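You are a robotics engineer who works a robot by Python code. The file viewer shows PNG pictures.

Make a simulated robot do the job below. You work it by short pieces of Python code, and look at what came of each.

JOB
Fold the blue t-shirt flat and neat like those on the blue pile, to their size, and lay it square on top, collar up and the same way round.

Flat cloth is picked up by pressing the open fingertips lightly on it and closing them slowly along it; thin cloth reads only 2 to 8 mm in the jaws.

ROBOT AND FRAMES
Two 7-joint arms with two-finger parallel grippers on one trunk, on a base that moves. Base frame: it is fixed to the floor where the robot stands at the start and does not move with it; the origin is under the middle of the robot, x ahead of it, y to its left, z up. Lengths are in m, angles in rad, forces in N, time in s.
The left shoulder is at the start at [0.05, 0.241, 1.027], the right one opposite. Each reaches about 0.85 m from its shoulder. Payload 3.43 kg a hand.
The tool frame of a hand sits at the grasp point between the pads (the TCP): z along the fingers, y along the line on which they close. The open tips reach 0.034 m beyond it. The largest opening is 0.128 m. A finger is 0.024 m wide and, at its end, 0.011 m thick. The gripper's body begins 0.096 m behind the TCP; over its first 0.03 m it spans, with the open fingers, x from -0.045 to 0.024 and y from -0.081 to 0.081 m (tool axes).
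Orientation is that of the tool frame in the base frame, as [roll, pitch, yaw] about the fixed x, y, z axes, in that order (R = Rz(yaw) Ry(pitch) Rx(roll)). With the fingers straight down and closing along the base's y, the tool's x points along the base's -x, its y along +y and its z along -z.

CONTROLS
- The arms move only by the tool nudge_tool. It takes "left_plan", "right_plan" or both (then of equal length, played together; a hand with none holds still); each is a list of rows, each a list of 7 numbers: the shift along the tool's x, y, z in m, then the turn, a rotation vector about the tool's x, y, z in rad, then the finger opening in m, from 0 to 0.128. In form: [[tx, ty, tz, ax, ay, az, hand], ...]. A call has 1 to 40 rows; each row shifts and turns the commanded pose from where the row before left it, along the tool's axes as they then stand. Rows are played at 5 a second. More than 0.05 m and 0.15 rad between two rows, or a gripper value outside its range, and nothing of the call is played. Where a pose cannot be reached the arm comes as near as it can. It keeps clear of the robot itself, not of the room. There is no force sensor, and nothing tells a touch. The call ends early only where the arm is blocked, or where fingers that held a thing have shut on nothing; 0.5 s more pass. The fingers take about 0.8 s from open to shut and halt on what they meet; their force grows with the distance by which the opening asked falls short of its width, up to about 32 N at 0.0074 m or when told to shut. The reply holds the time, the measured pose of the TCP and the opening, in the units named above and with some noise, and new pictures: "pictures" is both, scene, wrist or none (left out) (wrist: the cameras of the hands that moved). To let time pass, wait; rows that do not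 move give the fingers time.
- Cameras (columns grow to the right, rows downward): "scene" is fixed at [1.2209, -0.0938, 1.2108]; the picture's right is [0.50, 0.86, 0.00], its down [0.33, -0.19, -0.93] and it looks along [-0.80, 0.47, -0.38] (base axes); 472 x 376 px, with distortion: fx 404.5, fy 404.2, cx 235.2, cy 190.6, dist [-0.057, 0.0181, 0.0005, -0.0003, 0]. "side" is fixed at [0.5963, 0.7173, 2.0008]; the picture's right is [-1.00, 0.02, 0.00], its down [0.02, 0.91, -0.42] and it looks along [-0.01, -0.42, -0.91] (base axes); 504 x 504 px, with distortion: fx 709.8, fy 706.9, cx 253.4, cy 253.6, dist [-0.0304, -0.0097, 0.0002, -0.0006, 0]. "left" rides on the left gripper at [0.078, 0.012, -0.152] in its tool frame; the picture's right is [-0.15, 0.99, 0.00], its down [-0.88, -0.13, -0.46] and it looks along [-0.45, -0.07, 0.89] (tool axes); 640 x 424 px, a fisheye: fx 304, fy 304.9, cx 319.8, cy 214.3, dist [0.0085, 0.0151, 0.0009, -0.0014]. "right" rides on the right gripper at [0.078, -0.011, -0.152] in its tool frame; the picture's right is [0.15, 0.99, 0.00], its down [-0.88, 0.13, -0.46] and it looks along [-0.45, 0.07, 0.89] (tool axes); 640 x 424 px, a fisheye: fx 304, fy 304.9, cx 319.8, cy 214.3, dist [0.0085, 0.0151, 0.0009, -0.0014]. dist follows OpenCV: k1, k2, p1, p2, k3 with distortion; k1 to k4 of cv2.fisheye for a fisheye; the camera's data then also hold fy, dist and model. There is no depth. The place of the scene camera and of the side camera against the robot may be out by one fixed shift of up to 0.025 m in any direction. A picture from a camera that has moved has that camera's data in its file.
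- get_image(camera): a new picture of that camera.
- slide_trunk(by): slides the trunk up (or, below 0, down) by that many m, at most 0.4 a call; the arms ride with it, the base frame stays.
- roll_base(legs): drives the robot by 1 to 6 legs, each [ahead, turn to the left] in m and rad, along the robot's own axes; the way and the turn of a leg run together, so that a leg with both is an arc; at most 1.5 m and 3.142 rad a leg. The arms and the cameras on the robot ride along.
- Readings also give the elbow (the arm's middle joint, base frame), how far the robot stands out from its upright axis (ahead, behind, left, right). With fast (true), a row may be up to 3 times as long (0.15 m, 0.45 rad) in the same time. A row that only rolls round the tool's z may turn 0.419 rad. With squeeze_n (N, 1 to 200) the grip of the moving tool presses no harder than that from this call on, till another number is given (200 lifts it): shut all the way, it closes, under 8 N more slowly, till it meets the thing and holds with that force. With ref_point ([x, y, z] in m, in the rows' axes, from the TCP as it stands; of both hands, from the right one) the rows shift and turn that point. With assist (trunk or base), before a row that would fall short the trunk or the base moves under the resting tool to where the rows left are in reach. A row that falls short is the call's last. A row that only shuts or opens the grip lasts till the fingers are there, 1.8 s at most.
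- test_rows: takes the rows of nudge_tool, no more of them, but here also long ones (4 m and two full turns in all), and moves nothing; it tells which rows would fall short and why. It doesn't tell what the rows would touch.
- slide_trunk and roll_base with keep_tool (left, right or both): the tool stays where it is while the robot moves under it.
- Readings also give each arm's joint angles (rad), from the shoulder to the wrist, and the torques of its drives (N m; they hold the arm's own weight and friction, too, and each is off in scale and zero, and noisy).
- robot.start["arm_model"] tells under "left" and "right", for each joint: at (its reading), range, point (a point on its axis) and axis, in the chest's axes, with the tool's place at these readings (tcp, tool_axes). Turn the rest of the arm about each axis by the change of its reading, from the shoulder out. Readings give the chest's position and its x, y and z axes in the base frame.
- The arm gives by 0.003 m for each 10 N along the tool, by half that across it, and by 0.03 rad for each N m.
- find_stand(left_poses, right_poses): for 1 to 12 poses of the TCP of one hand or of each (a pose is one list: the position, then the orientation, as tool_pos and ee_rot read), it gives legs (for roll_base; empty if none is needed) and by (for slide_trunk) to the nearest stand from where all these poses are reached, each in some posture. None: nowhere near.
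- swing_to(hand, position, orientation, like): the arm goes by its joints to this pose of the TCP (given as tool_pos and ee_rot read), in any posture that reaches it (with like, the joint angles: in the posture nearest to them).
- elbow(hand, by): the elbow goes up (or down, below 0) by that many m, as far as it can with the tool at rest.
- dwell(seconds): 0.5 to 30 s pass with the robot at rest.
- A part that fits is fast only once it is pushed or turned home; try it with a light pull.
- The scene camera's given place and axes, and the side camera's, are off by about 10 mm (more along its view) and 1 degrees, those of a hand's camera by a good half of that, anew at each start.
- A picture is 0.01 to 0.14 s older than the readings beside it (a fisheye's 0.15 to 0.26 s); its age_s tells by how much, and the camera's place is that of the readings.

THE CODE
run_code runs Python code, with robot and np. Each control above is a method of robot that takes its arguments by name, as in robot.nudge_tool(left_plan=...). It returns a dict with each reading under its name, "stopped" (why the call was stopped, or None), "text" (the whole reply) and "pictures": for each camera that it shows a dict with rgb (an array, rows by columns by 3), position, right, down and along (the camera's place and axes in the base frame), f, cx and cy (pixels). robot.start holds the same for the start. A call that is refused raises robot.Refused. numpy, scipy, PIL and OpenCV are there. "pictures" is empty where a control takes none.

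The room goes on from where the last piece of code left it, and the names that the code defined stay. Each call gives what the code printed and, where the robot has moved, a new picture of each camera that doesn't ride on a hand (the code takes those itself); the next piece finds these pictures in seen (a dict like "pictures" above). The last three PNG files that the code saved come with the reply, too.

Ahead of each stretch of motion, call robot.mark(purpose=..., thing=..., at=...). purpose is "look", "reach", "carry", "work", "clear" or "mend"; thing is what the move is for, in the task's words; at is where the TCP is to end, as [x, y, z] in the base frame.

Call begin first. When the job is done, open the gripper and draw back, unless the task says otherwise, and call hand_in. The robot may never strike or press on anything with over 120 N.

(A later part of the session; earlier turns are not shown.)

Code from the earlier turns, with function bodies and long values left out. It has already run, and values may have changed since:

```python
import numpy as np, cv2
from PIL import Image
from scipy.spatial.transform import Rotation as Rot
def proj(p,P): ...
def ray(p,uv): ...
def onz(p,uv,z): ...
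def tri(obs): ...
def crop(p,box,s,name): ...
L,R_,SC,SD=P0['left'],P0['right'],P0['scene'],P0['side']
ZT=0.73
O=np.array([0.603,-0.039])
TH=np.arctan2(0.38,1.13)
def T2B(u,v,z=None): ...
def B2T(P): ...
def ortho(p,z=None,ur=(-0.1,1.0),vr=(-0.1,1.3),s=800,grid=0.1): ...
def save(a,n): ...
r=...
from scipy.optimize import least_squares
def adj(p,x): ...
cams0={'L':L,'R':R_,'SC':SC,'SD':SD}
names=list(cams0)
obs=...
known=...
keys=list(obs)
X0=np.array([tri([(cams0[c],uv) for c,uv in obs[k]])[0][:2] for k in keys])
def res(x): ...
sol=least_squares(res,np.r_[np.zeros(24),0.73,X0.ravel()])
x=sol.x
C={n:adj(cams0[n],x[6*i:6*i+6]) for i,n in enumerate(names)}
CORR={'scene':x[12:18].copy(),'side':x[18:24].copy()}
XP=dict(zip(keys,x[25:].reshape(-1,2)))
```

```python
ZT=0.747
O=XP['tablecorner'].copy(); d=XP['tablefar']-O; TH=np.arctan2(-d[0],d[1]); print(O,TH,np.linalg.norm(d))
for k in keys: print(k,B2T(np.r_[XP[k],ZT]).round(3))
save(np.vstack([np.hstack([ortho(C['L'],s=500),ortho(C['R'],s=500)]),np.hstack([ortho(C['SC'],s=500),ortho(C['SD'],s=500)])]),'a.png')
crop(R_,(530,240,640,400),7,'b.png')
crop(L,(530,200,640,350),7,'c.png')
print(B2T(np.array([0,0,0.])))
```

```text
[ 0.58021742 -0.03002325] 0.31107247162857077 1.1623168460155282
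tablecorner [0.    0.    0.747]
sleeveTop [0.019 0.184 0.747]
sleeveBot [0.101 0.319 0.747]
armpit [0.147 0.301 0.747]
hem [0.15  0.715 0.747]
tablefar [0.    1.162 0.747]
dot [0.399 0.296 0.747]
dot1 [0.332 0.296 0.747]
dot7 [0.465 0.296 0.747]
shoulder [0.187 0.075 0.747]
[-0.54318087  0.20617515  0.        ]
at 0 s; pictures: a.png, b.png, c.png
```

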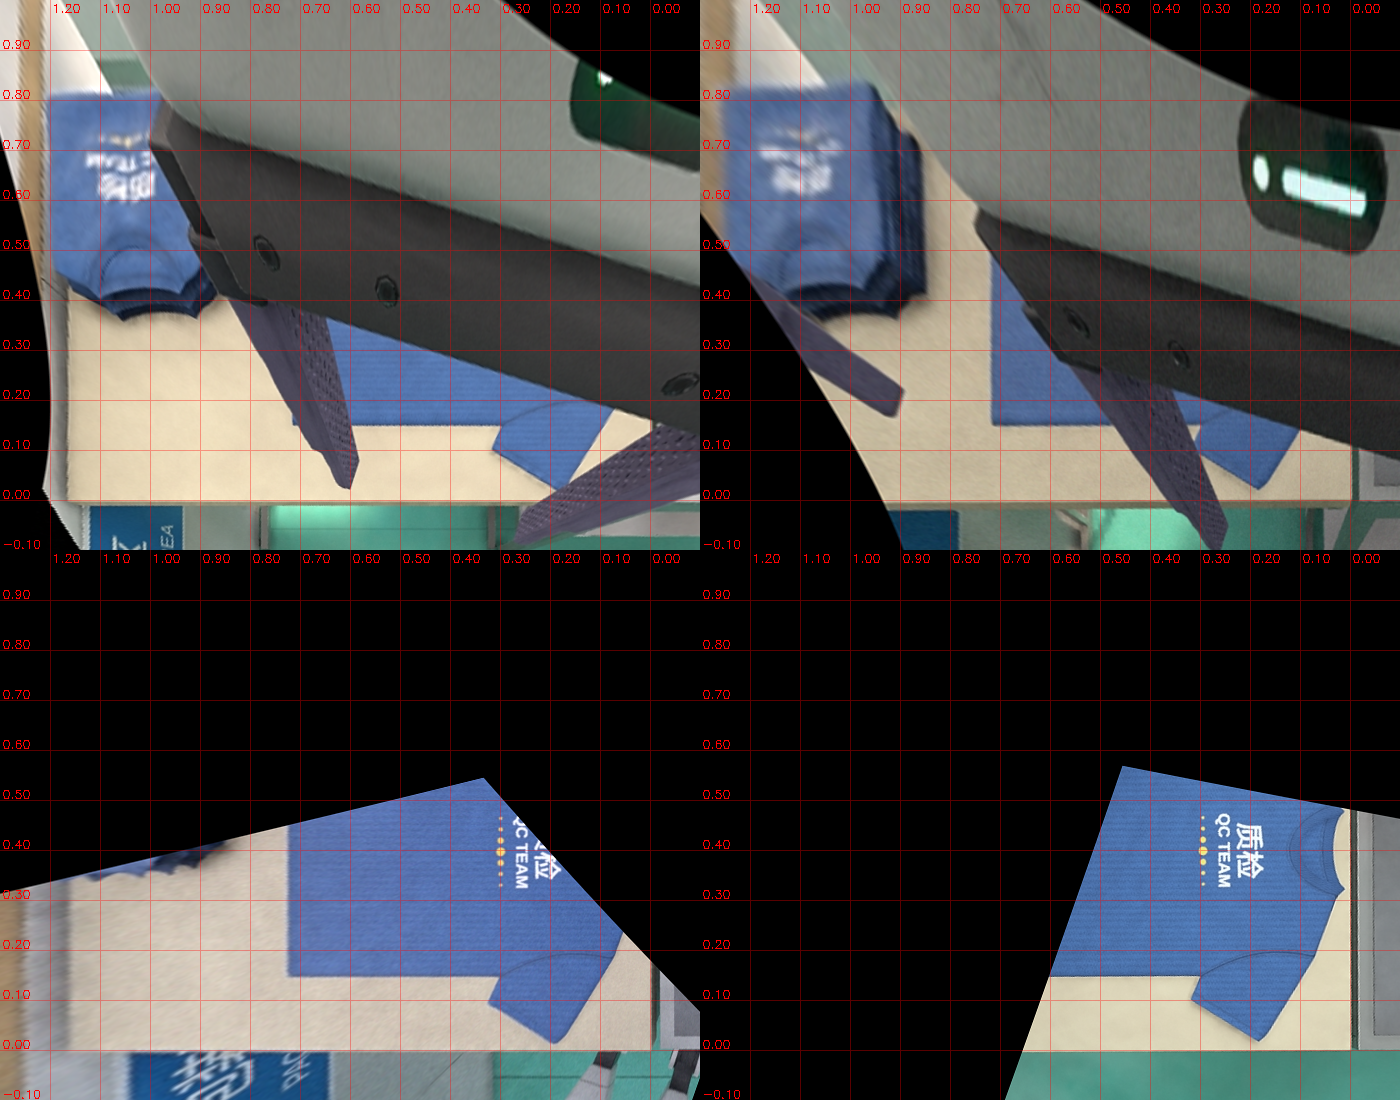

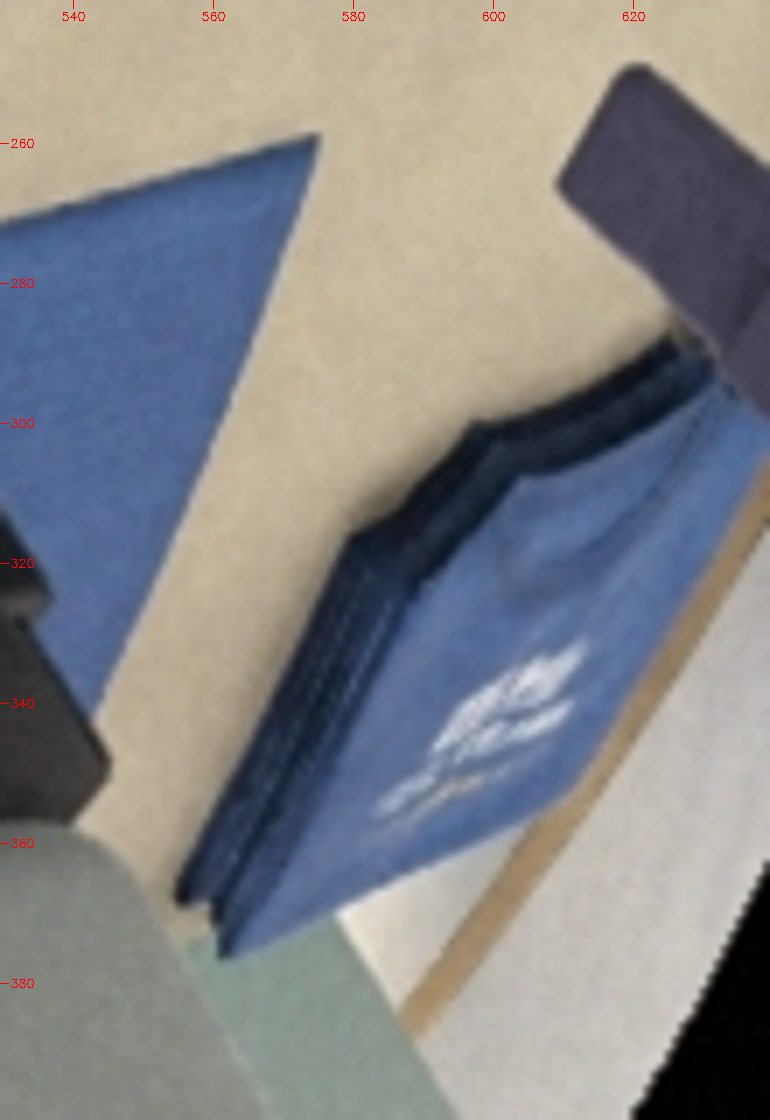

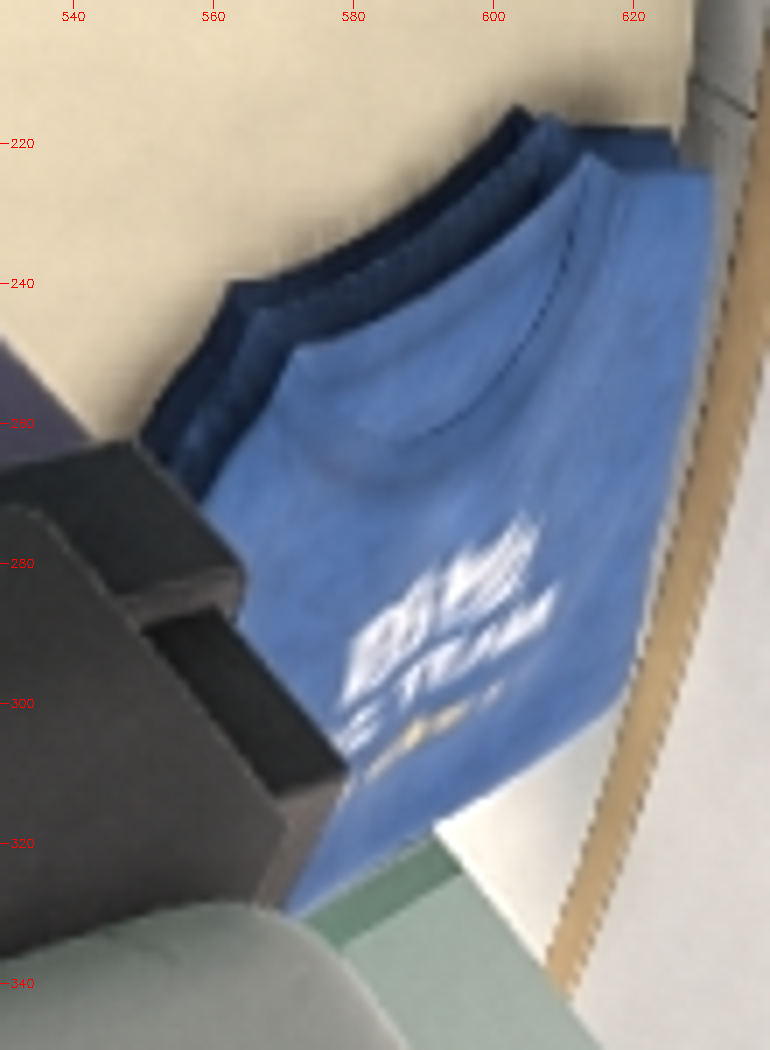

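```python
print('collar tip',[ (B2T(a).round(3),e) for a,e in [tri([(C['L'],(571.7,248.5)),(C['R'],(603.5,307.5))])]])
print('dot',[ (B2T(a).round(3),e) for a,e in [tri([(C['L'],(589.5,304.7)),(C['R'],(594.5,352))])]])
print('far left',[ (B2T(a).round(3),e) for a,e in [tri([(C['L'],(618,299.5)),(C['R'],(610.5,353.5))])]])
for z in [0.785,0.795,0.805]:
    print(z)
    for n,c,uv in [('collarR','L',(571.7,248.5)),('collarL','L',(613,221)),('shL','L',(631,224)),('farL','L',(618,299.5)),('dot','L',(589.5,304.7)),('farR','R',(561.5,376.5)),('farL','R',(610.5,353.5)),('shR','R',(589,324)),('collarR','R',(603.5,307.5))]:
        print('  ',n,c,B2T(onz(C[c],uv,z)).round(3))
for n,c,uv in [('bot shR','R',(579,316)),('bot farR','R',(555,368)),('bot collarR','R',(597,299.5)),('bot collarR','L',(562,239.5)),('bot collarL','L',(603,214.5))]:
    print(n,B2T(onz(C[c],uv,ZT+0.005)).round(3))
# partition: bottom edge on the floor
for uv in [(155,225),(203,249)]: print('wall foot',B2T(onz(C['SC'],uv,0)).round(3))
for uv in [(546,10),(546,100)]: print('wall foot R',B2T(onz(C['R'],uv,0)).round(3))
def onv(p,uv,v):
    d=ray(p,uv); a=B2T(p['position']); b=B2T(p['position']+d)-a; return a+b*(v-a[1])/b[1]
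for uv in [(160,75),(300,97),(470,119)]: print('wall top',onv(C['SC'],uv,1.25).round(3))
for uv in [(308,163),(322,243)]: print('table foot',B2T(onz(C['R'],uv,0.03)).round(3))
for uv in [(543,133),(537,195)]: print('table foot',B2T(onz(C['R'],uv,0.03)).round(3))
save(ortho(C['SD'],ur=(-0.02,0.55),vr=(-0.02,0.55),s=1800,grid=0.05),'a.png')
```

```text
collar tip [(array([0.367, 0.911, 0.783]), [array([-0. , -0.3]), array([-0. ,  0.2])])]
dot [(array([0.612, 0.988, 0.803]), [array([-0.2, -1. ]), array([0.1, 0.8])])]
far left [(array([0.684, 1.122, 0.806]), [array([-0.1, -0.5]), array([0. , 0.4])])]
0.785
   collarR L [0.365 0.909 0.785]
   collarL L [0.356 1.055 0.785]
   shL L [0.408 1.137 0.785]
   farL L [0.731 1.153 0.785]
   dot L [0.651 1.009 0.785]
   farR R [0.738 0.89  0.785]
   farL R [0.731 1.169 0.785]
   shR R [0.422 0.868 0.785]
   collarR R [0.362 0.906 0.785]
0.795
   collarR L [0.353 0.9   0.795]
   collarL L [0.344 1.043 0.795]
   shL L [0.395 1.124 0.795]
   farL L [0.711 1.139 0.795]
   dot L [0.633 0.998 0.795]
   farR R [0.714 0.872 0.795]
   farL R [0.707 1.146 0.795]
   shR R [0.405 0.851 0.795]
   collarR R [0.346 0.888 0.795]
0.805
   collarR L [0.341 0.892 0.805]
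   collarL L [0.332 1.031 0.805]
   shL L [0.382 1.11  0.805]
   farL L [0.69  1.125 0.805]
   dot L [0.614 0.987 0.805]
   farR R [0.69  0.855 0.805]
   farL R [0.683 1.122 0.805]
   shR R [0.388 0.835 0.805]
   collarR R [0.33  0.871 0.805]
bot shR [0.405 0.839 0.752]
bot farR [0.709 0.863 0.752]
bot collarR [0.353 0.899 0.752]
bot collarR [0.356 0.903 0.752]
bot collarL [0.353 1.049 0.752]
wall foot [-1.385  1.177 -0.   ]
wall foot [-0.936  1.182  0.   ]
wall foot R [-0.552  1.189  0.   ]
wall foot R [-0.127  1.172  0.   ]
wall top [-1.34   1.25   0.949]
wall top [-0.386  1.25   0.936]
wall top [0.279 1.25  0.948]
table foot [0.036 0.016 0.03 ]
table foot [0.427 0.01  0.03 ]
table foot [0.026 1.137 0.03 ]
table foot [0.351 1.142 0.03 ]
at 0 s; pictures: a.png
```

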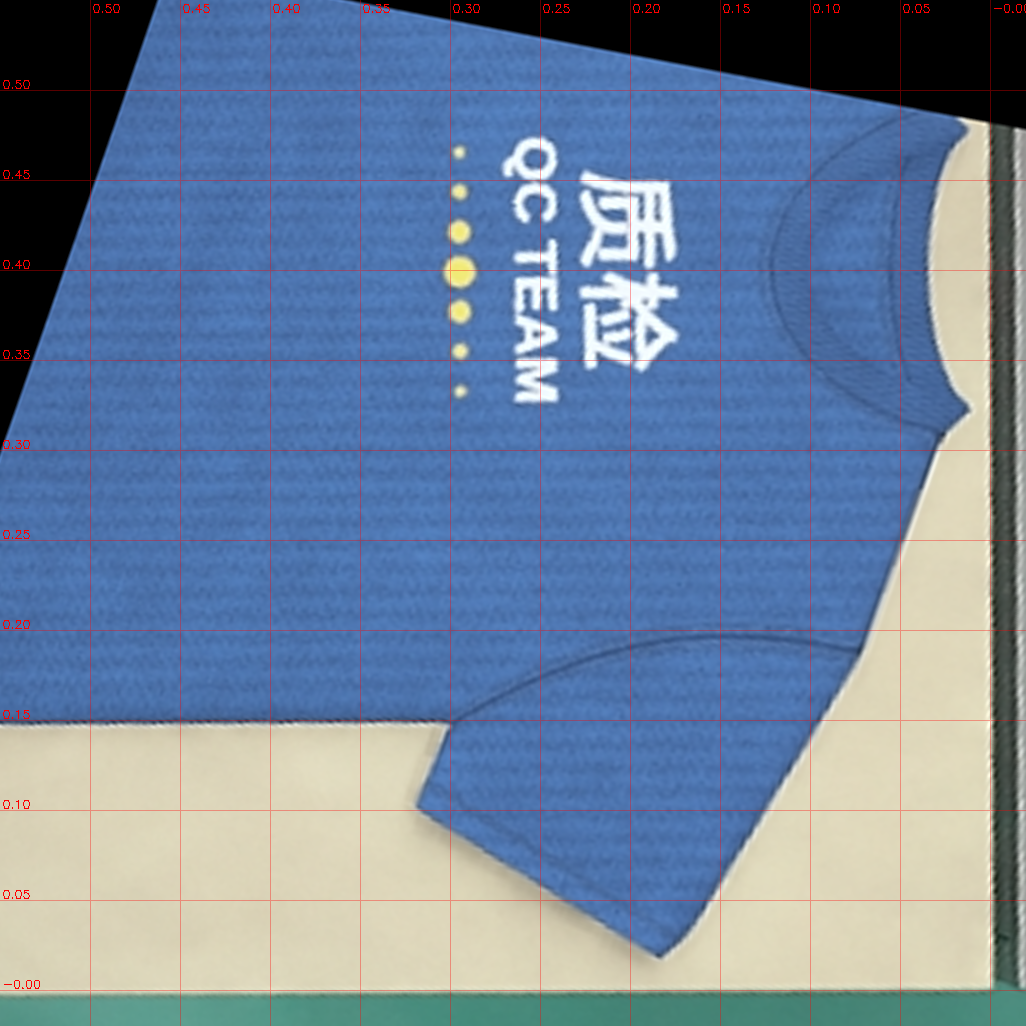

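```python
def snap(c,n=1):
    ps=[robot.get_image(camera=c)['pictures'][c] for i in range(n)]
    p=dict(ps[-1]); p['rgb']=np.mean([q['rgb'] for q in ps],0).round().astype(np.uint8)
    if c in CORR: p=adj(p,CORR[c])
    return p
sc=snap('scene',6); sd=snap('side',6)
crop(sd,(0,225,270,360),5,'a.png')
crop(sc,(150,190,472,376),4,'b.png')
print('wheel hub',tri([(C['SD'],(477,379)),(C['L'],(147,18))]))
for z in [0.1,0.12]: print(onz(C['SD'],(477,379),z))
print('knee',tri([(C['SD'],(403,246)),(C['L'],(152,71))]))
```

```text
wheel hub (array([0.38742024, 0.60223532, 1.57268783]), [array([ 59.2, -13.6]), array([480.8, 566. ])])
[-0.08057759  0.20859653  0.1       ]
[-0.07369056  0.21404642  0.12      ]
knee (array([ 0.13867852, -0.08884878,  0.35157637]), [array([ 0.9, -1.8]), array([1.6, 0.2])])
at 0 s; pictures: a.png, b.png
```

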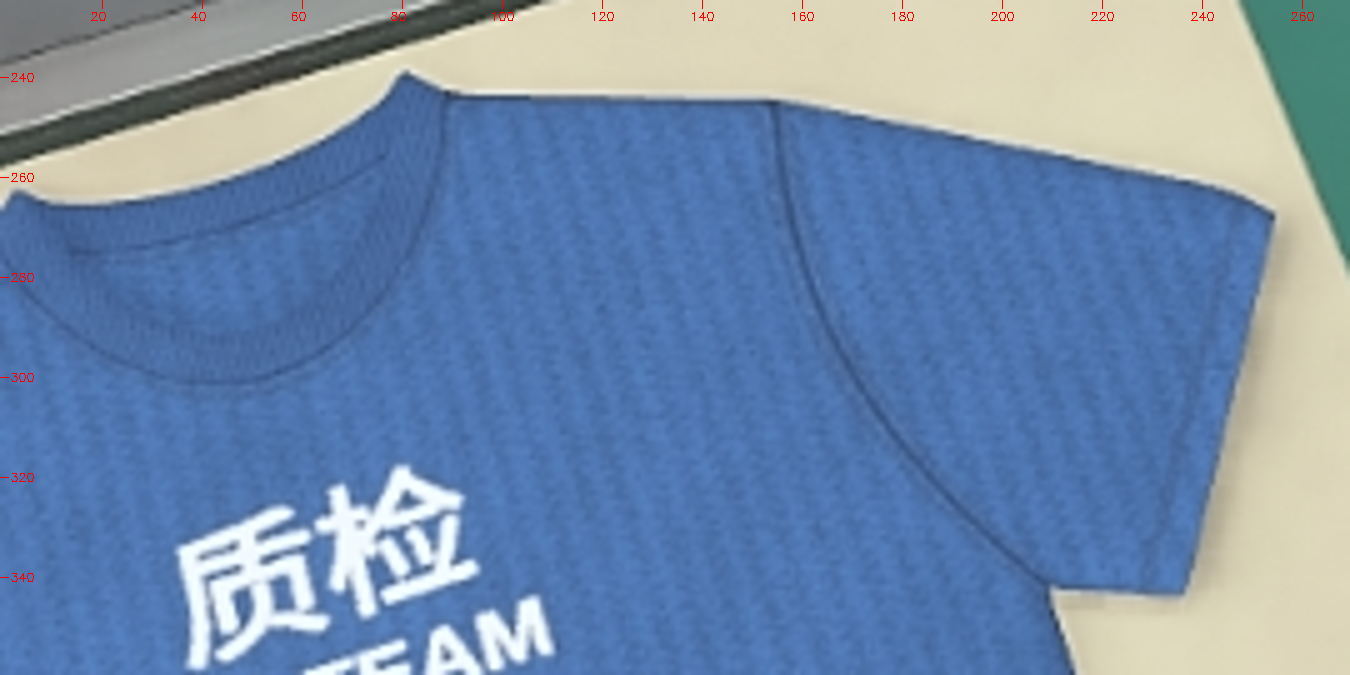

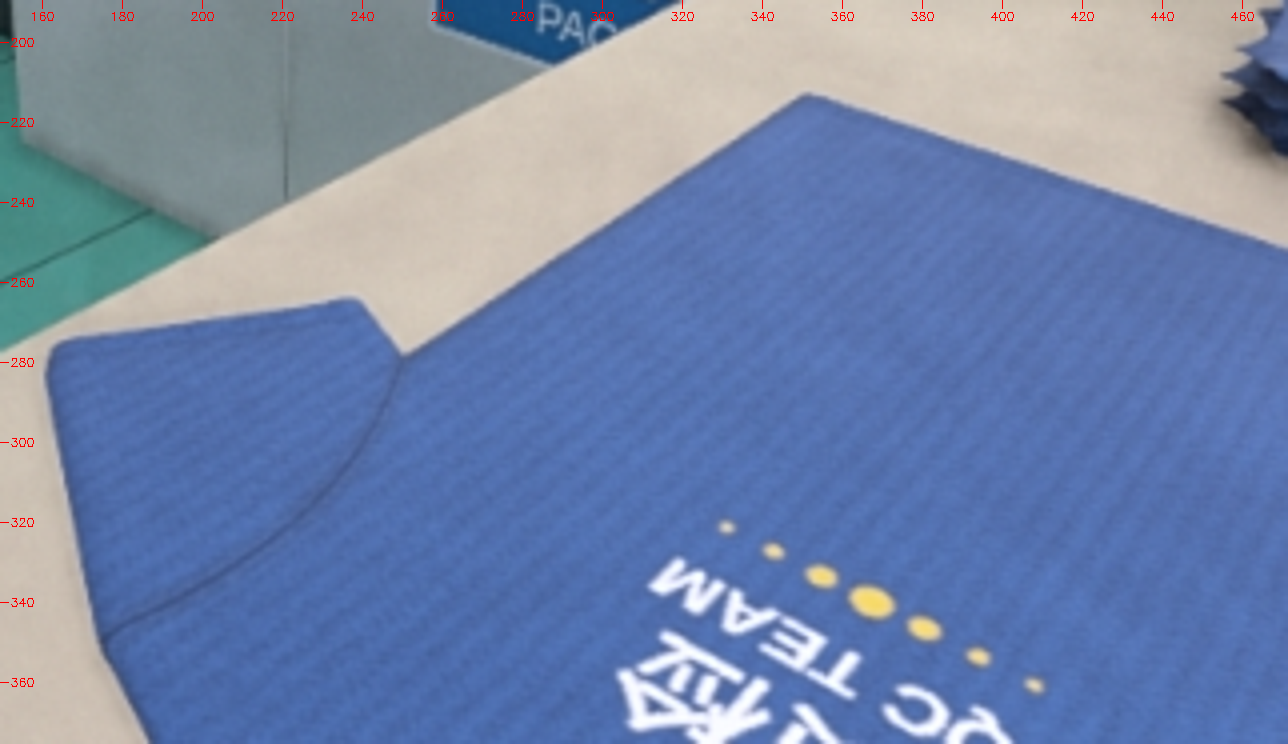

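```python
def sim_legs(s,legs):
    u,v,h=s; out=[]
    for l,t in legs:
        for i in range(20):
            u+=l/20*np.cos(h+t/40); v+=l/20*np.sin(h+t/40); h+=t/20; out.append((u,v,h))
    return np.array(out)
def rstate(r):
    x,y,h=r['robot x, y, heading']; t=B2T(np.array([x,y,0.])); return np.array([t[0],t[1],h-TH])
def scurve(s,g):
    f=lambda x: np.r_[sim_legs(s,[(x[0],x[1]),(x[2],x[3])])[-1]-g,0.1*(x[0]-x[2])]
    x=least_squares(f,[0.2,0.5,0.2,-0.5]).x
    return [[float(x[0]),float(x[1])],[float(x[2]),float(x[3])]]
legs=scurve(rstate(robot.start),np.array([-0.22,0.385,0]))
print(legs)
robot.mark(purpose='reach',thing='blue t-shirt',at=list(map(float,T2B(0.265,0.70,0.78))))
S=robot.roll_base(legs=legs)
print(S['text']); print(rstate(S))
P1={c:snap(c,2) for c in ['left','right','scene','side']}
save(np.vstack([P1['left']['rgb'],P1['right']['rgb']]),'a.png')
save(np.vstack([np.hstack([ortho(P1['left'],s=500),ortho(P1['right'],s=500)]),np.hstack([ortho(P1['scene'],s=500),ortho(P1['side'],s=500)])]),'b.png')
```

```text
[[0.19969628137009854, 1.480278349870355], [0.19969628137009854, -1.167205878241774]]
time_s: 7.4
left_tool_pos: [0.4346, 0.7464, 1.0858]
left_ee_rot: [3.14, 0.002, -2.829]
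left_gripper_width: 0.1281
left_joint angles: [0.15, 2.354, 0.218, 1.716, 2.414, -1.765, 0.264]
left_joint torques: [5.86, 5.97, 2.5, -5.81, -0.02, 0.01, -0.06]
left_elbow: [0.144, 0.719, 1.249]
right_tool_pos: [0.539, 0.3677, 1.071]
right_ee_rot: [-3.14, -0.005, -2.829]
right_gripper_width: 0.1281
right_joint angles: [2.407, 0.218, -1.576, 1.611, -0.74, 1.7, -1.695]
right_joint torques: [8.28, 1.86, 3.84, -4.36, -0.19, 0.13, -0.11]
right_elbow: [0.582, 0.075, 1.254]
trunk travel left (down, up): [-0.198, 0.203]
robot x, y, heading: [0.2477, 0.271, 0.312]
stands out: [0.37, 0.28, 0.53, 0.34]
chest position: [0.2494, 0.2719, 1.0267]
chest axes: [[0.9521, 0.3059, 0.0], [-0.3059, 0.9521, -0.0001], [-0.0001, 0.0001, 1.0]]
[-0.22442139  0.38835277  0.00092753]
at 7 s; pictures: scene, side, a.png, b.png
```

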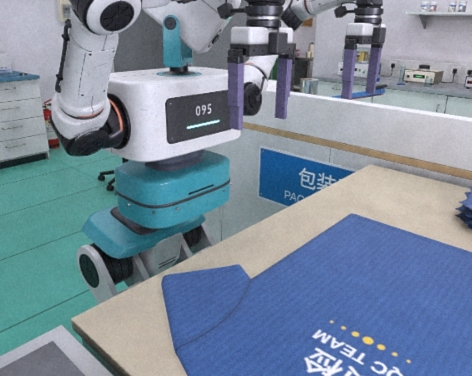

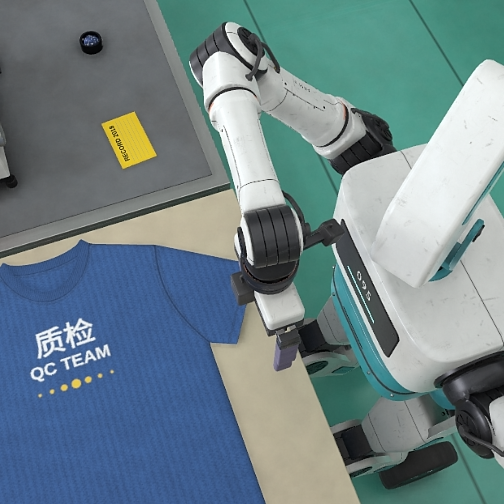

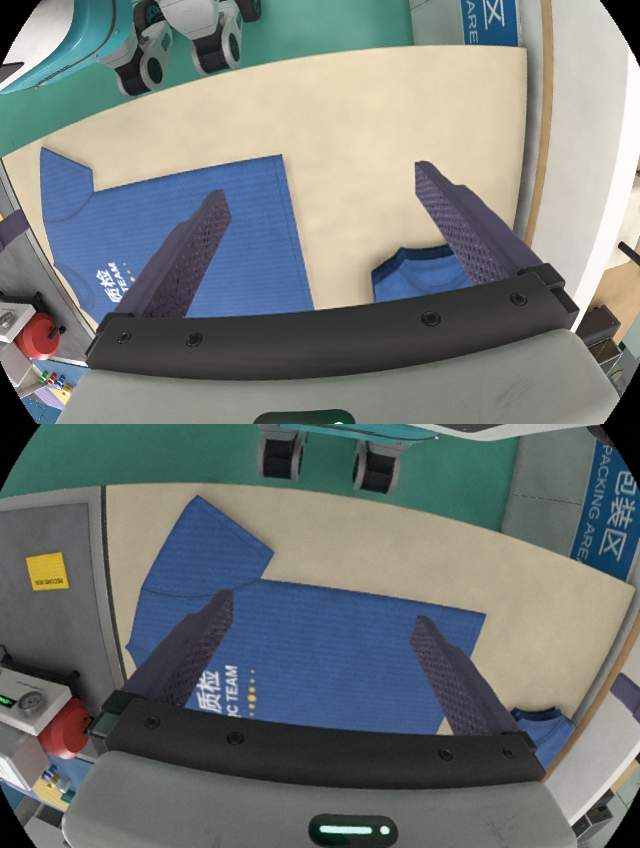

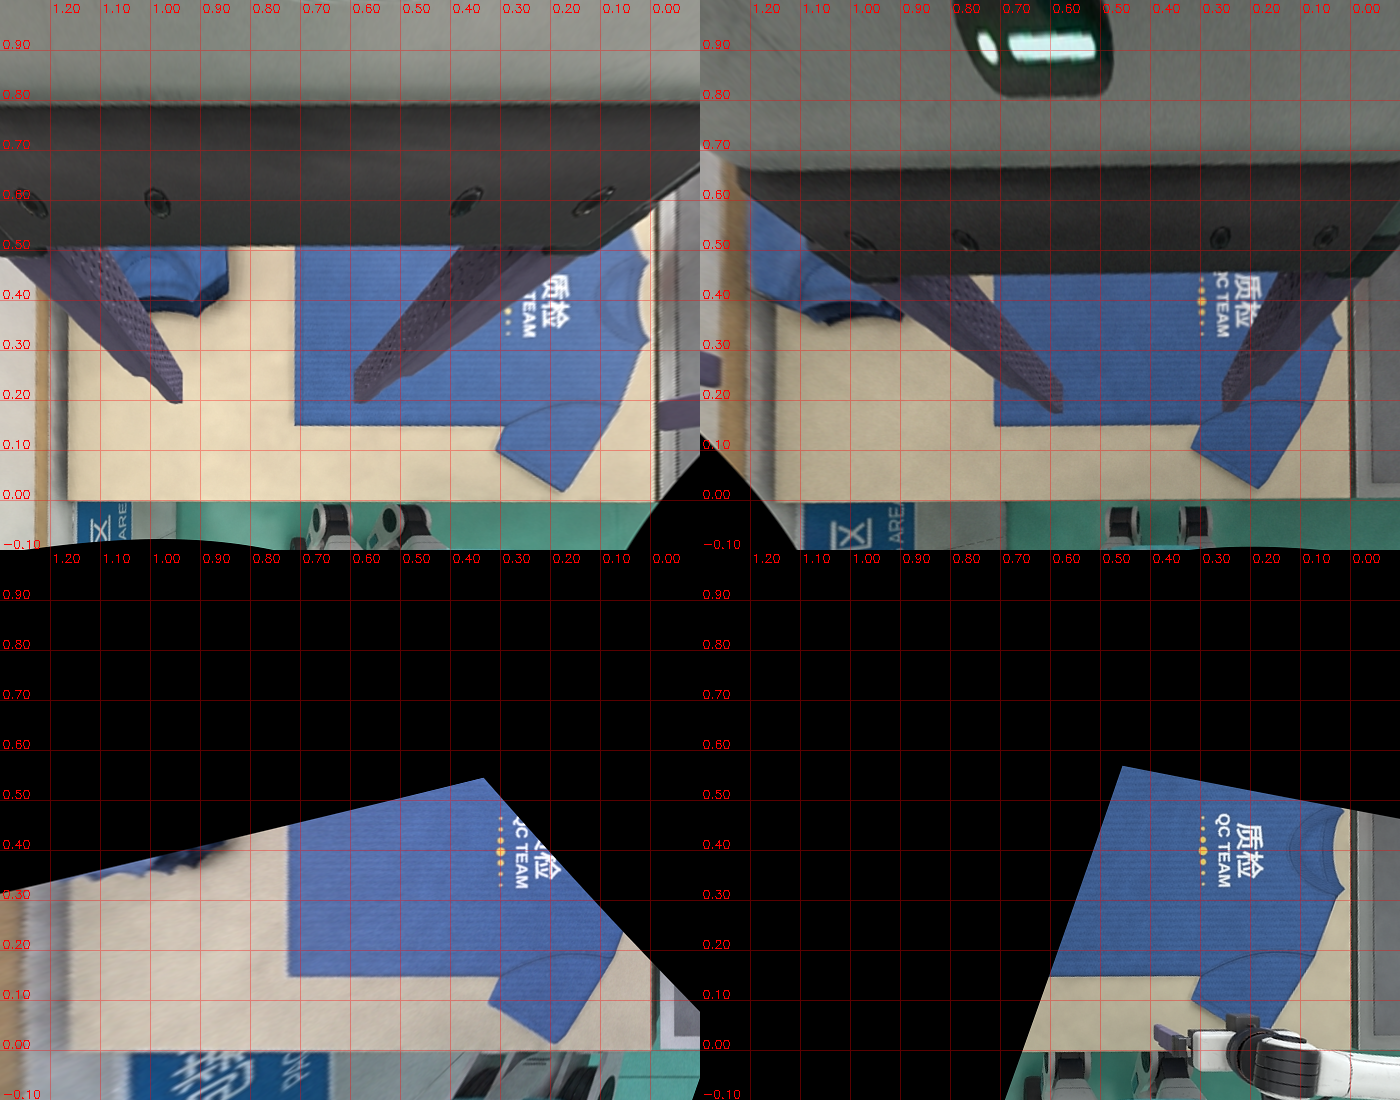

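```python
P1['left']=snap('left',5); P1['right']=snap('right',5)
crop(P1['left'],(0,120,340,330),4,'a.png')
crop(P1['right'],(90,50,330,300),5,'b.png')
crop(P1['right'],(400,140,640,330),5,'c.png')
```

```text
at 7 s; pictures: a.png, b.png, c.png
```

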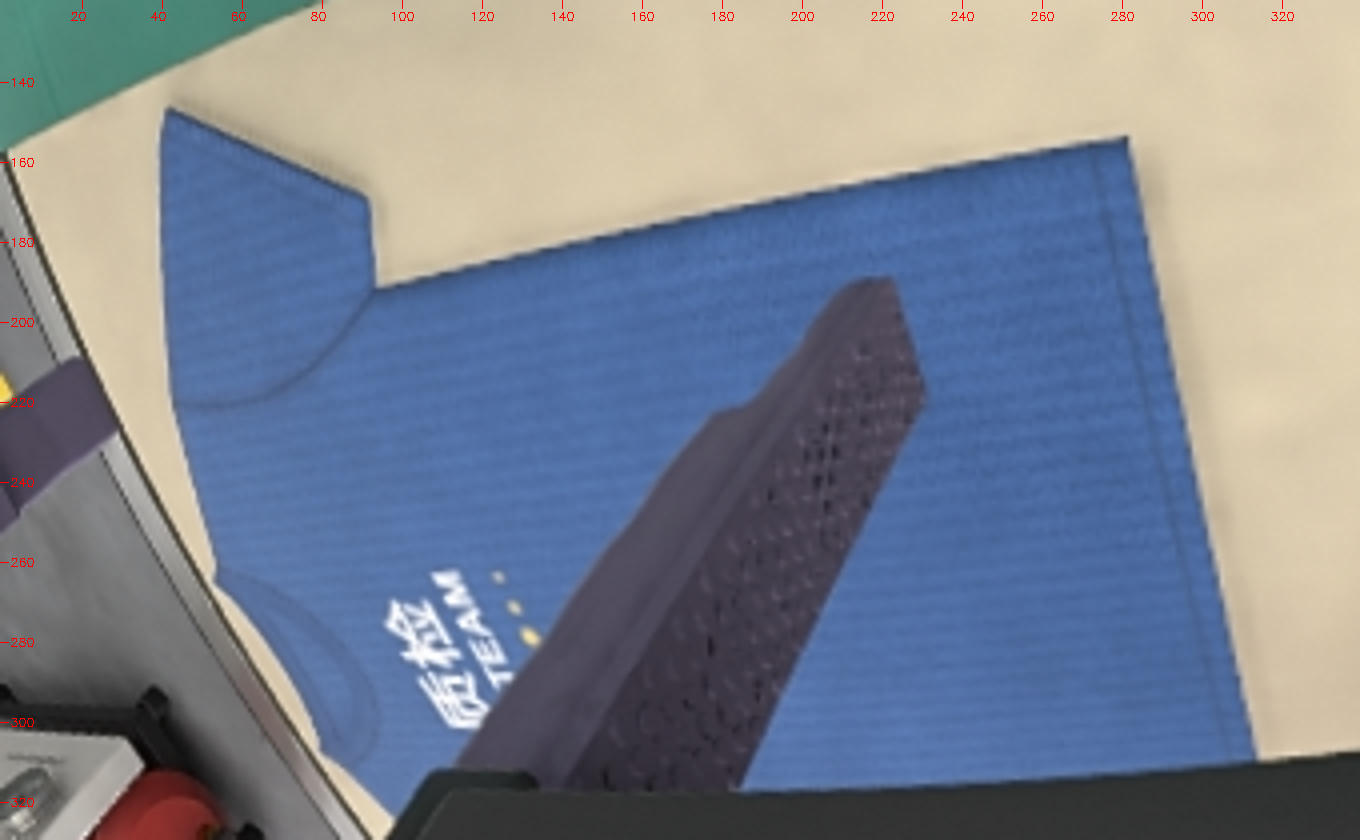

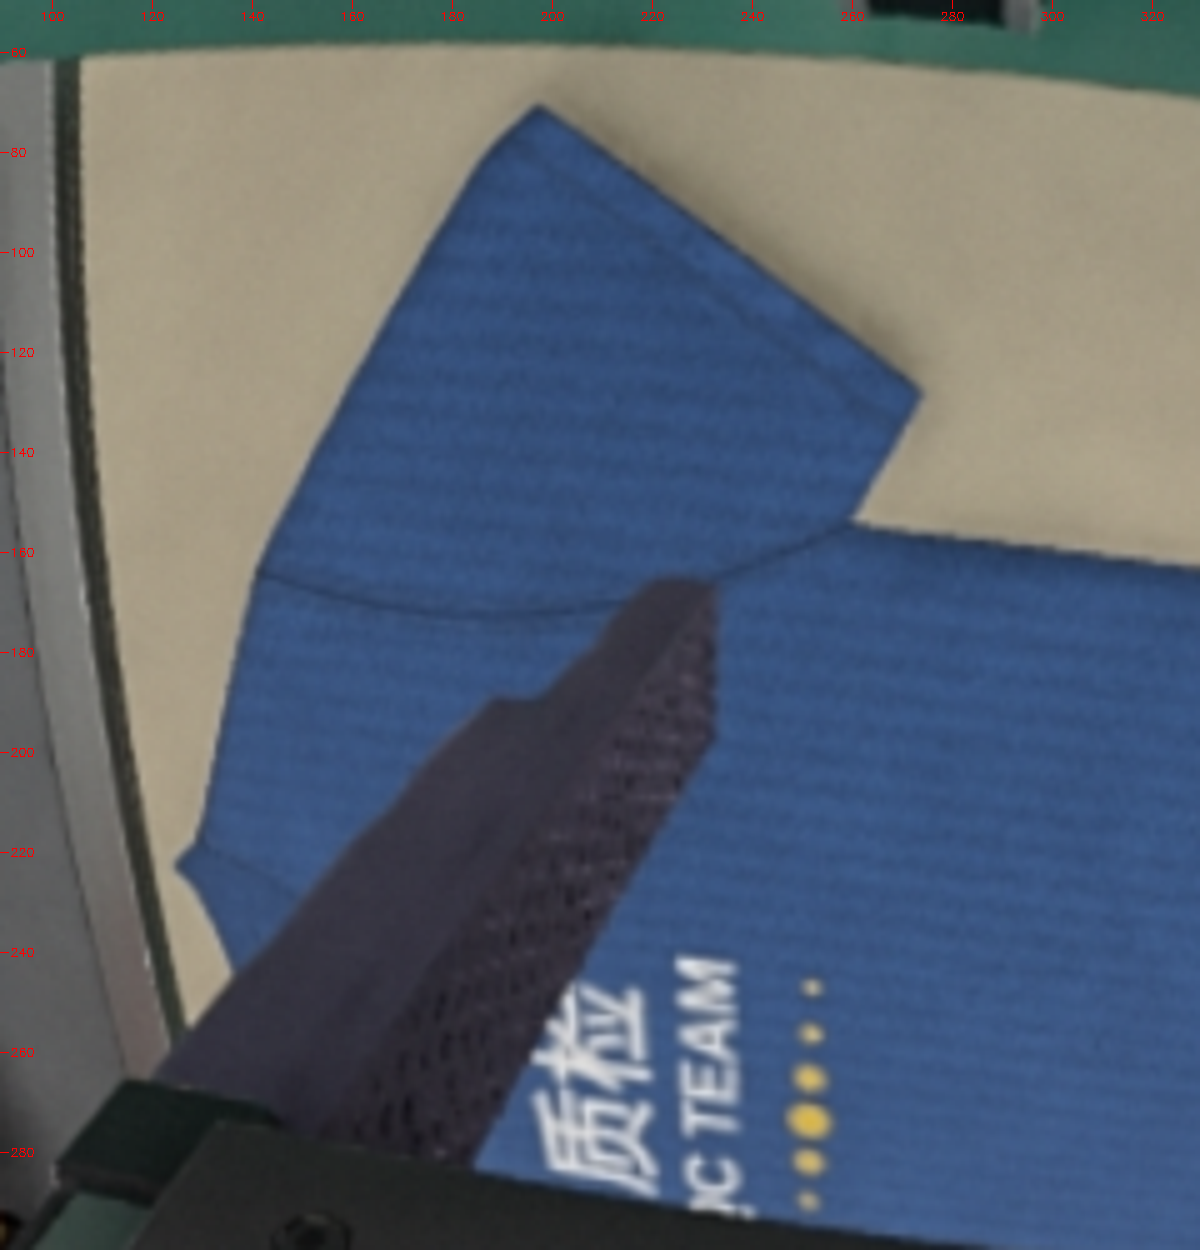

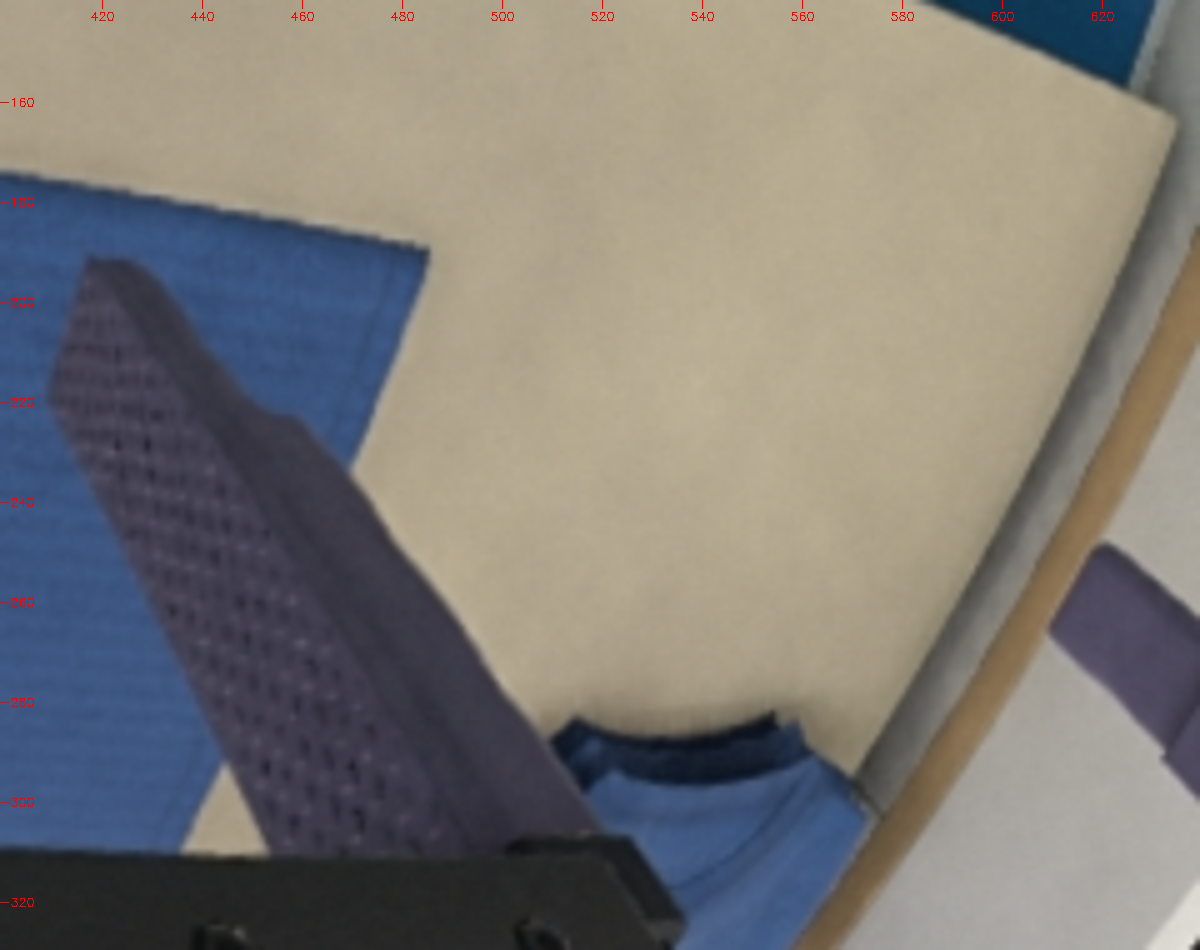

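```python
def adjc(p,x):
    q=dict(p); M=np.stack([p['right'],p['down'],p['along']],1)
    q['position']=p['position']+M@x[:3]
    M2=M@Rot.from_rotvec(x[3:6]).as_matrix()
    q['right'],q['down'],q['along']=M2.T
    return q
views={'L':('left',L),'R':('right',R_),'SC':('scene',SC),'SD':('side',SD),'L1':('left',P1['left']),'R1':('right',P1['right'])}
ob={k:list(v) for k,v in obs.items()}
ob['tablecorner']=[('SC',(71.5,319)),('SD',(233,188.5)),('R',(285,259)),('R1',(105.3,60.5)),('L1',(1.5,157))]
ob['sleeveTop']+=[('L1',(41.5,146)),('R1',(197.2,70.2))]
ob['sleeveBot']+=[('L1',(91.5,169)),('R1',(274,128.3))]
ob['armpit']+=[('L1',(93.2,191.5)),('R1',(260,153.5))]
ob['hem']+=[('L1',(281.3,153.3)),('R1',(485.5,189.2))]
ob['tablefar']+=[('R1',(635.3,163.5)),('L1',(526,47))]
ob['dot']+=[('R1',(251.2,273.7))]
ob['dot1']+=[('R1',(251.9,247)),('L1',(124,263.6))]
ob['shoulder']+=[('R1',(141,164)),('L1',(42.5,220))]
ob['collar']=[('SD',(80.5,238.7)),('R1',(124.3,222.3)),('L1',(53,265.5))]
keys=list(ob); cn=['left','right','scene','side']
def camv(n,x):
    c,p=views[n]; xx=x[6*cn.index(c):6*cn.index(c)+6]
    q=adjc(p,xx) if c in cn[:2] else adj(p,xx)
    if n.endswith('1'): 
        q=dict(q); e=x[24:27]; Rz=Rot.from_rotvec([0,0,e[2]]).as_matrix(); c0=np.array([0.25,0.27,0])
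        q['position']=Rz@(q['position']-c0)+c0+[e[0],e[1],0]
        for k in ['right','down','along']: q[k]=Rz@q[k]
    return q
X0=np.array([tri([(views[c][1],uv) for c,uv in ob[k]])[0] for k in keys])
def res(x):
    cs={n:camv(n,x) for n in views}; X=x[29:].reshape(-1,3); r=[]
    for k,Xk in zip(keys,X):
        for c,uv in ob[k]: r+=list((proj(cs[c],Xk)-uv)/0.7)
        r.append((Xk[2]-x[27])/0.0003 if k.startswith('table') else (Xk[2]-x[27]-x[28])/0.002)
    for c,uv,Pk in known: r+=list((proj(cs[c],Pk)-uv)/1.0)
    for i,n in enumerate(cn):
        s=(0.004,0.008) if i<2 else (0.02,0.015)
        r+=list(x[6*i:6*i+3]/s[0])+list(x[6*i+3:6*i+6]/s[1])
    r+=list(x[24:27]/0.002); r.append((x[28]-0.004)/0.003)
    return np.array(r)
sol=least_squares(res,np.r_[np.zeros(27),0.747,0.004,X0.ravel()],loss='soft_l1'); x=sol.x
print(sol.cost,x[:24].reshape(4,6).round(4),x[24:29].round(4))
cov=np.linalg.inv(sol.jac.T@sol.jac); print('sd z',np.sqrt(cov[27,27]))
for k,Xk in zip(keys,x[29:].reshape(-1,3)): print(k,B2T(Xk).round(4),[(c,(proj(camv(c,x),Xk)-uv).round(1).tolist()) for c,uv in ob[k]])
XB=x.copy()
```

```text
16.957512718247912 [[-0.0003  0.0007  0.0016 -0.0013  0.0039 -0.0038]
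 [-0.0024 -0.0021 -0.0071 -0.009   0.0006  0.0062]
 [-0.0246  0.0271  0.0025  0.0113 -0.0057  0.0055]
 [-0.0256  0.0065  0.002  -0.0111  0.0071 -0.0105]] [-0.0012  0.0013 -0.0012  0.7464  0.0049]
sd z 0.002482590417542741
tablecorner [ 5.000e-04 -5.000e-04  7.463e-01] [('SC', [-0.2, -0.4]), ('SD', [-0.2, -0.0]), ('R', [-0.5, 0.9]), ('R1', [1.1, 0.0]), ('L1', [0.1, -0.4])]
sleeveTop [0.0196 0.1847 0.7513] [('SC', [1.1, 0.2]), ('SD', [0.4, 0.3]), ('R', [-0.3, -0.2]), ('L1', [-0.5, 0.2]), ('R1', [-0.3, -0.1])]
sleeveBot [0.1028 0.3191 0.7524] [('SC', [1.0, 0.6]), ('SD', [0.4, -0.1]), ('L', [0.2, 0.2]), ('L1', [-0.1, 0.1]), ('R1', [-0.2, -0.5])]
armpit [0.1487 0.3    0.7511] [('SC', [0.3, -0.3]), ('SD', [-0.5, -0.3]), ('L', [-0.1, -0.1]), ('L1', [0.2, -0.7]), ('R1', [-0.0, 0.0])]
hem [0.1502 0.7147 0.7504] [('SC', [-1.3, 0.1]), ('L', [-0.1, 0.1]), ('R', [0.2, -0.1]), ('L1', [0.1, 0.3]), ('R1', [0.2, 0.1])]
tablefar [-8.0000e-04  1.1661e+00  7.4640e-01] [('SC', [0.3, 0.1]), ('L', [0.2, -0.9]), ('R1', [-0.0, -0.0]), ('L1', [-0.3, 0.3])]
dot [0.3996 0.2947 0.7514] [('SC', [-0.0, 0.1]), ('SD', [0.0, -0.2]), ('R1', [0.3, 0.1])]
dot1 [0.3332 0.2946 0.7517] [('SC', [-0.2, 0.0]), ('SD', [-0.1, -0.2]), ('R1', [0.1, -0.0]), ('L1', [0.3, 0.1])]
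dot7 [0.466  0.295  0.7512] [('SC', [0.0, -0.0]), ('SD', [0.0, -0.0])]
shoulder [0.1882 0.0743 0.7517] [('SC', [-0.1, -0.0]), ('SD', [-0.3, 0.1]), ('R1', [0.2, -0.4]), ('L1', [0.0, 0.2])]
collar [0.3225 0.012  0.7507] [('SD', [0.2, 0.2]), ('R1', [-0.3, 0.3]), ('L1', [-0.1, -0.1])]
at 7 s; pictures: none, as the robot has not moved
```

```python
from scipy.spatial.transform import Slerp
ZT=0.7464
CORR={'scene':XB[12:18].copy(),'side':XB[18:24].copy()}; CORRH={'left':XB[0:6].copy(),'right':XB[6:12].copy()}
def fix(c,p): return adj(p,CORR[c]) if c in CORR else adjc(p,CORRH[c])
def snap(c,n=1):
    ps=[robot.get_image(camera=c)['pictures'][c] for i in range(n)]
    p=dict(ps[-1]); p['rgb']=np.mean([q['rgb'] for q in ps],0).round().astype(np.uint8)
    return fix(c,p)
RT=Rot.from_rotvec([0,0,TH]).as_matrix()
def ori(d,c):
    z=np.array(d,float); z/=np.linalg.norm(z); x=np.array(c,float); x-=z*(x@z); x/=np.linalg.norm(x)
    return np.stack([x,np.cross(z,x),z],1)
def fwd(deg): a=np.radians(deg); return [np.sin(a),0,-np.cos(a)]
TIP=0.034
def cur(r,h):
    # table-frame fingertip point, orientation, opening
    Rm=RT.T@Rot.from_euler('xyz',r[h+'_ee_rot']).as_matrix()
    return (B2T(np.array(r[h+'_tool_pos']))+TIP*Rm[:,2],Rm,r[h+'_gripper_width'])
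def tcp(w): return w[0]-TIP*w[1][:,2]
def atB(w): t=tcp(w); return [float(a) for a in T2B(t[0],t[1],t[2])]
def W(p,Rm,o): return (np.array(p,float),Rm,float(o))
def interp(a,b,n):
    s=Slerp([0,1],Rot.from_matrix([a[1],b[1]]))
    return [(a[0]+(b[0]-a[0])*t,s(t).as_matrix(),a[2]+(b[2]-a[2])*t) for t in np.arange(1,n+1)/n]
def rows_of(start,ws):
    out=[];a=start
    for b in ws:
        out.append([float(v) for v in np.r_[a[1].T@(tcp(b)-tcp(a)),Rot.from_matrix(a[1].T@b[1]).as_rotvec(),np.clip(b[2],0,0.128)]]); a=b
    return out
def dense(starts,plans,step=0.04,rstep=0.13,ostep=0.03):
    out={h:[] for h in plans}; prev=dict(starts)
    for i in range(len(next(iter(plans.values())))):
        n=1
        for h in plans:
            a,b=prev[h],plans[h][i]
            n=max(n,int(np.ceil(np.linalg.norm(tcp(b)-tcp(a))/step-1e-6)),int(np.ceil(Rot.from_matrix(a[1].T@b[1]).magnitude()/rstep-1e-6)),int(np.ceil(abs(a[2]-b[2])/ostep-1e-6)))
        for h in plans: out[h]+=interp(prev[h],plans[h][i],n); prev[h]=plans[h][i]
    return out
CMD={}
def starts_of(hs): return {h:(cur(S,h)[0],cur(S,h)[1],CMD[h][2] if h in CMD else cur(S,h)[2]) for h in hs}
def test(**plans):
    st=starts_of(plans)
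    r=robot.test_rows(**{h+'_plan':rows_of(st[h],plans[h]) for h in plans}); print(r['text']); return r
def show(r):
    print('t',r['time_s'],'stopped',r['stopped'],'base',rstate(r).round(3),'chest z',r['chest position'][2])
    for h in ['left','right']:
        c=cur(r,h); e=(c[0]-CMD[h][0])*1000 if h in CMD else np.zeros(3)
        print(h,'tip',c[0].round(4),'err mm',e.round(1),'dir',c[1][:,2].round(3),'open',c[2],'elbow',B2T(np.array(r[h+'_elbow'])).round(2),'\n   q',r[h+'_joint angles'],'tq',r[h+'_joint torques'])
def go(step=0.04,rstep=0.13,ostep=0.03,quiet=False,fromcmd=False,kw={},**plans):
    global S
    st={h:CMD[h] for h in plans} if fromcmd else starts_of(plans)
    d=dense(st,plans,step,rstep,ostep); n=len(next(iter(d.values())))
    i=0
    while i<n:
        S=robot.nudge_tool(pictures='none',**kw,**{h+'_plan':rows_of(st[h],d[h][i:i+40]) for h in d})
        for h in d: CMD[h]=d[h][min(i+40,n)-1]
        if S['stopped']: print('STOPPED',S['text']); break
        i+=40; st=starts_of(plans)
    if not quiet: show(S)
    return S
oL=lambda t: ori(fwd(t),[0,1,0]); oR=lambda t: ori(fwd(t),[0,-1,0])
def seq(v,v2,o): return [W([0.26,v,0.80],o(0),.06),W([0.26,v,0.75],o(0),.06),W([0.17,v2,1.0],o(20),0),W([-0.02,v2,1.28],o(65),0),W([-0.02,v2,1.19],o(60),0),W([0.25,v2,0.97],o(20),0),W([0.52,v2,0.76],o(28),0)]
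r=test(left=seq(0.70,0.74,oL),right=seq(0.068,0.108,oR))
```

```text
left hand would fall short: row 7 (row 7: joint 1, 2 at its end (1 is at the shoulder); short by 0.047 m and 0.017 rad; another posture of the arm reaches the last pose; with assist the robot looks for a place from which the rows are in reach)
right hand would fall short: row 1, 2, 3, 4, 5, 6, 7 (row 1: joint 6, 7 at its end (1 is at the shoulder); short by 0.157 m and 0.576 rad; another posture of the arm reaches the last pose; with assist the robot looks for a place from which the rows are in reach)
at 7 s; pictures: scene, side
```

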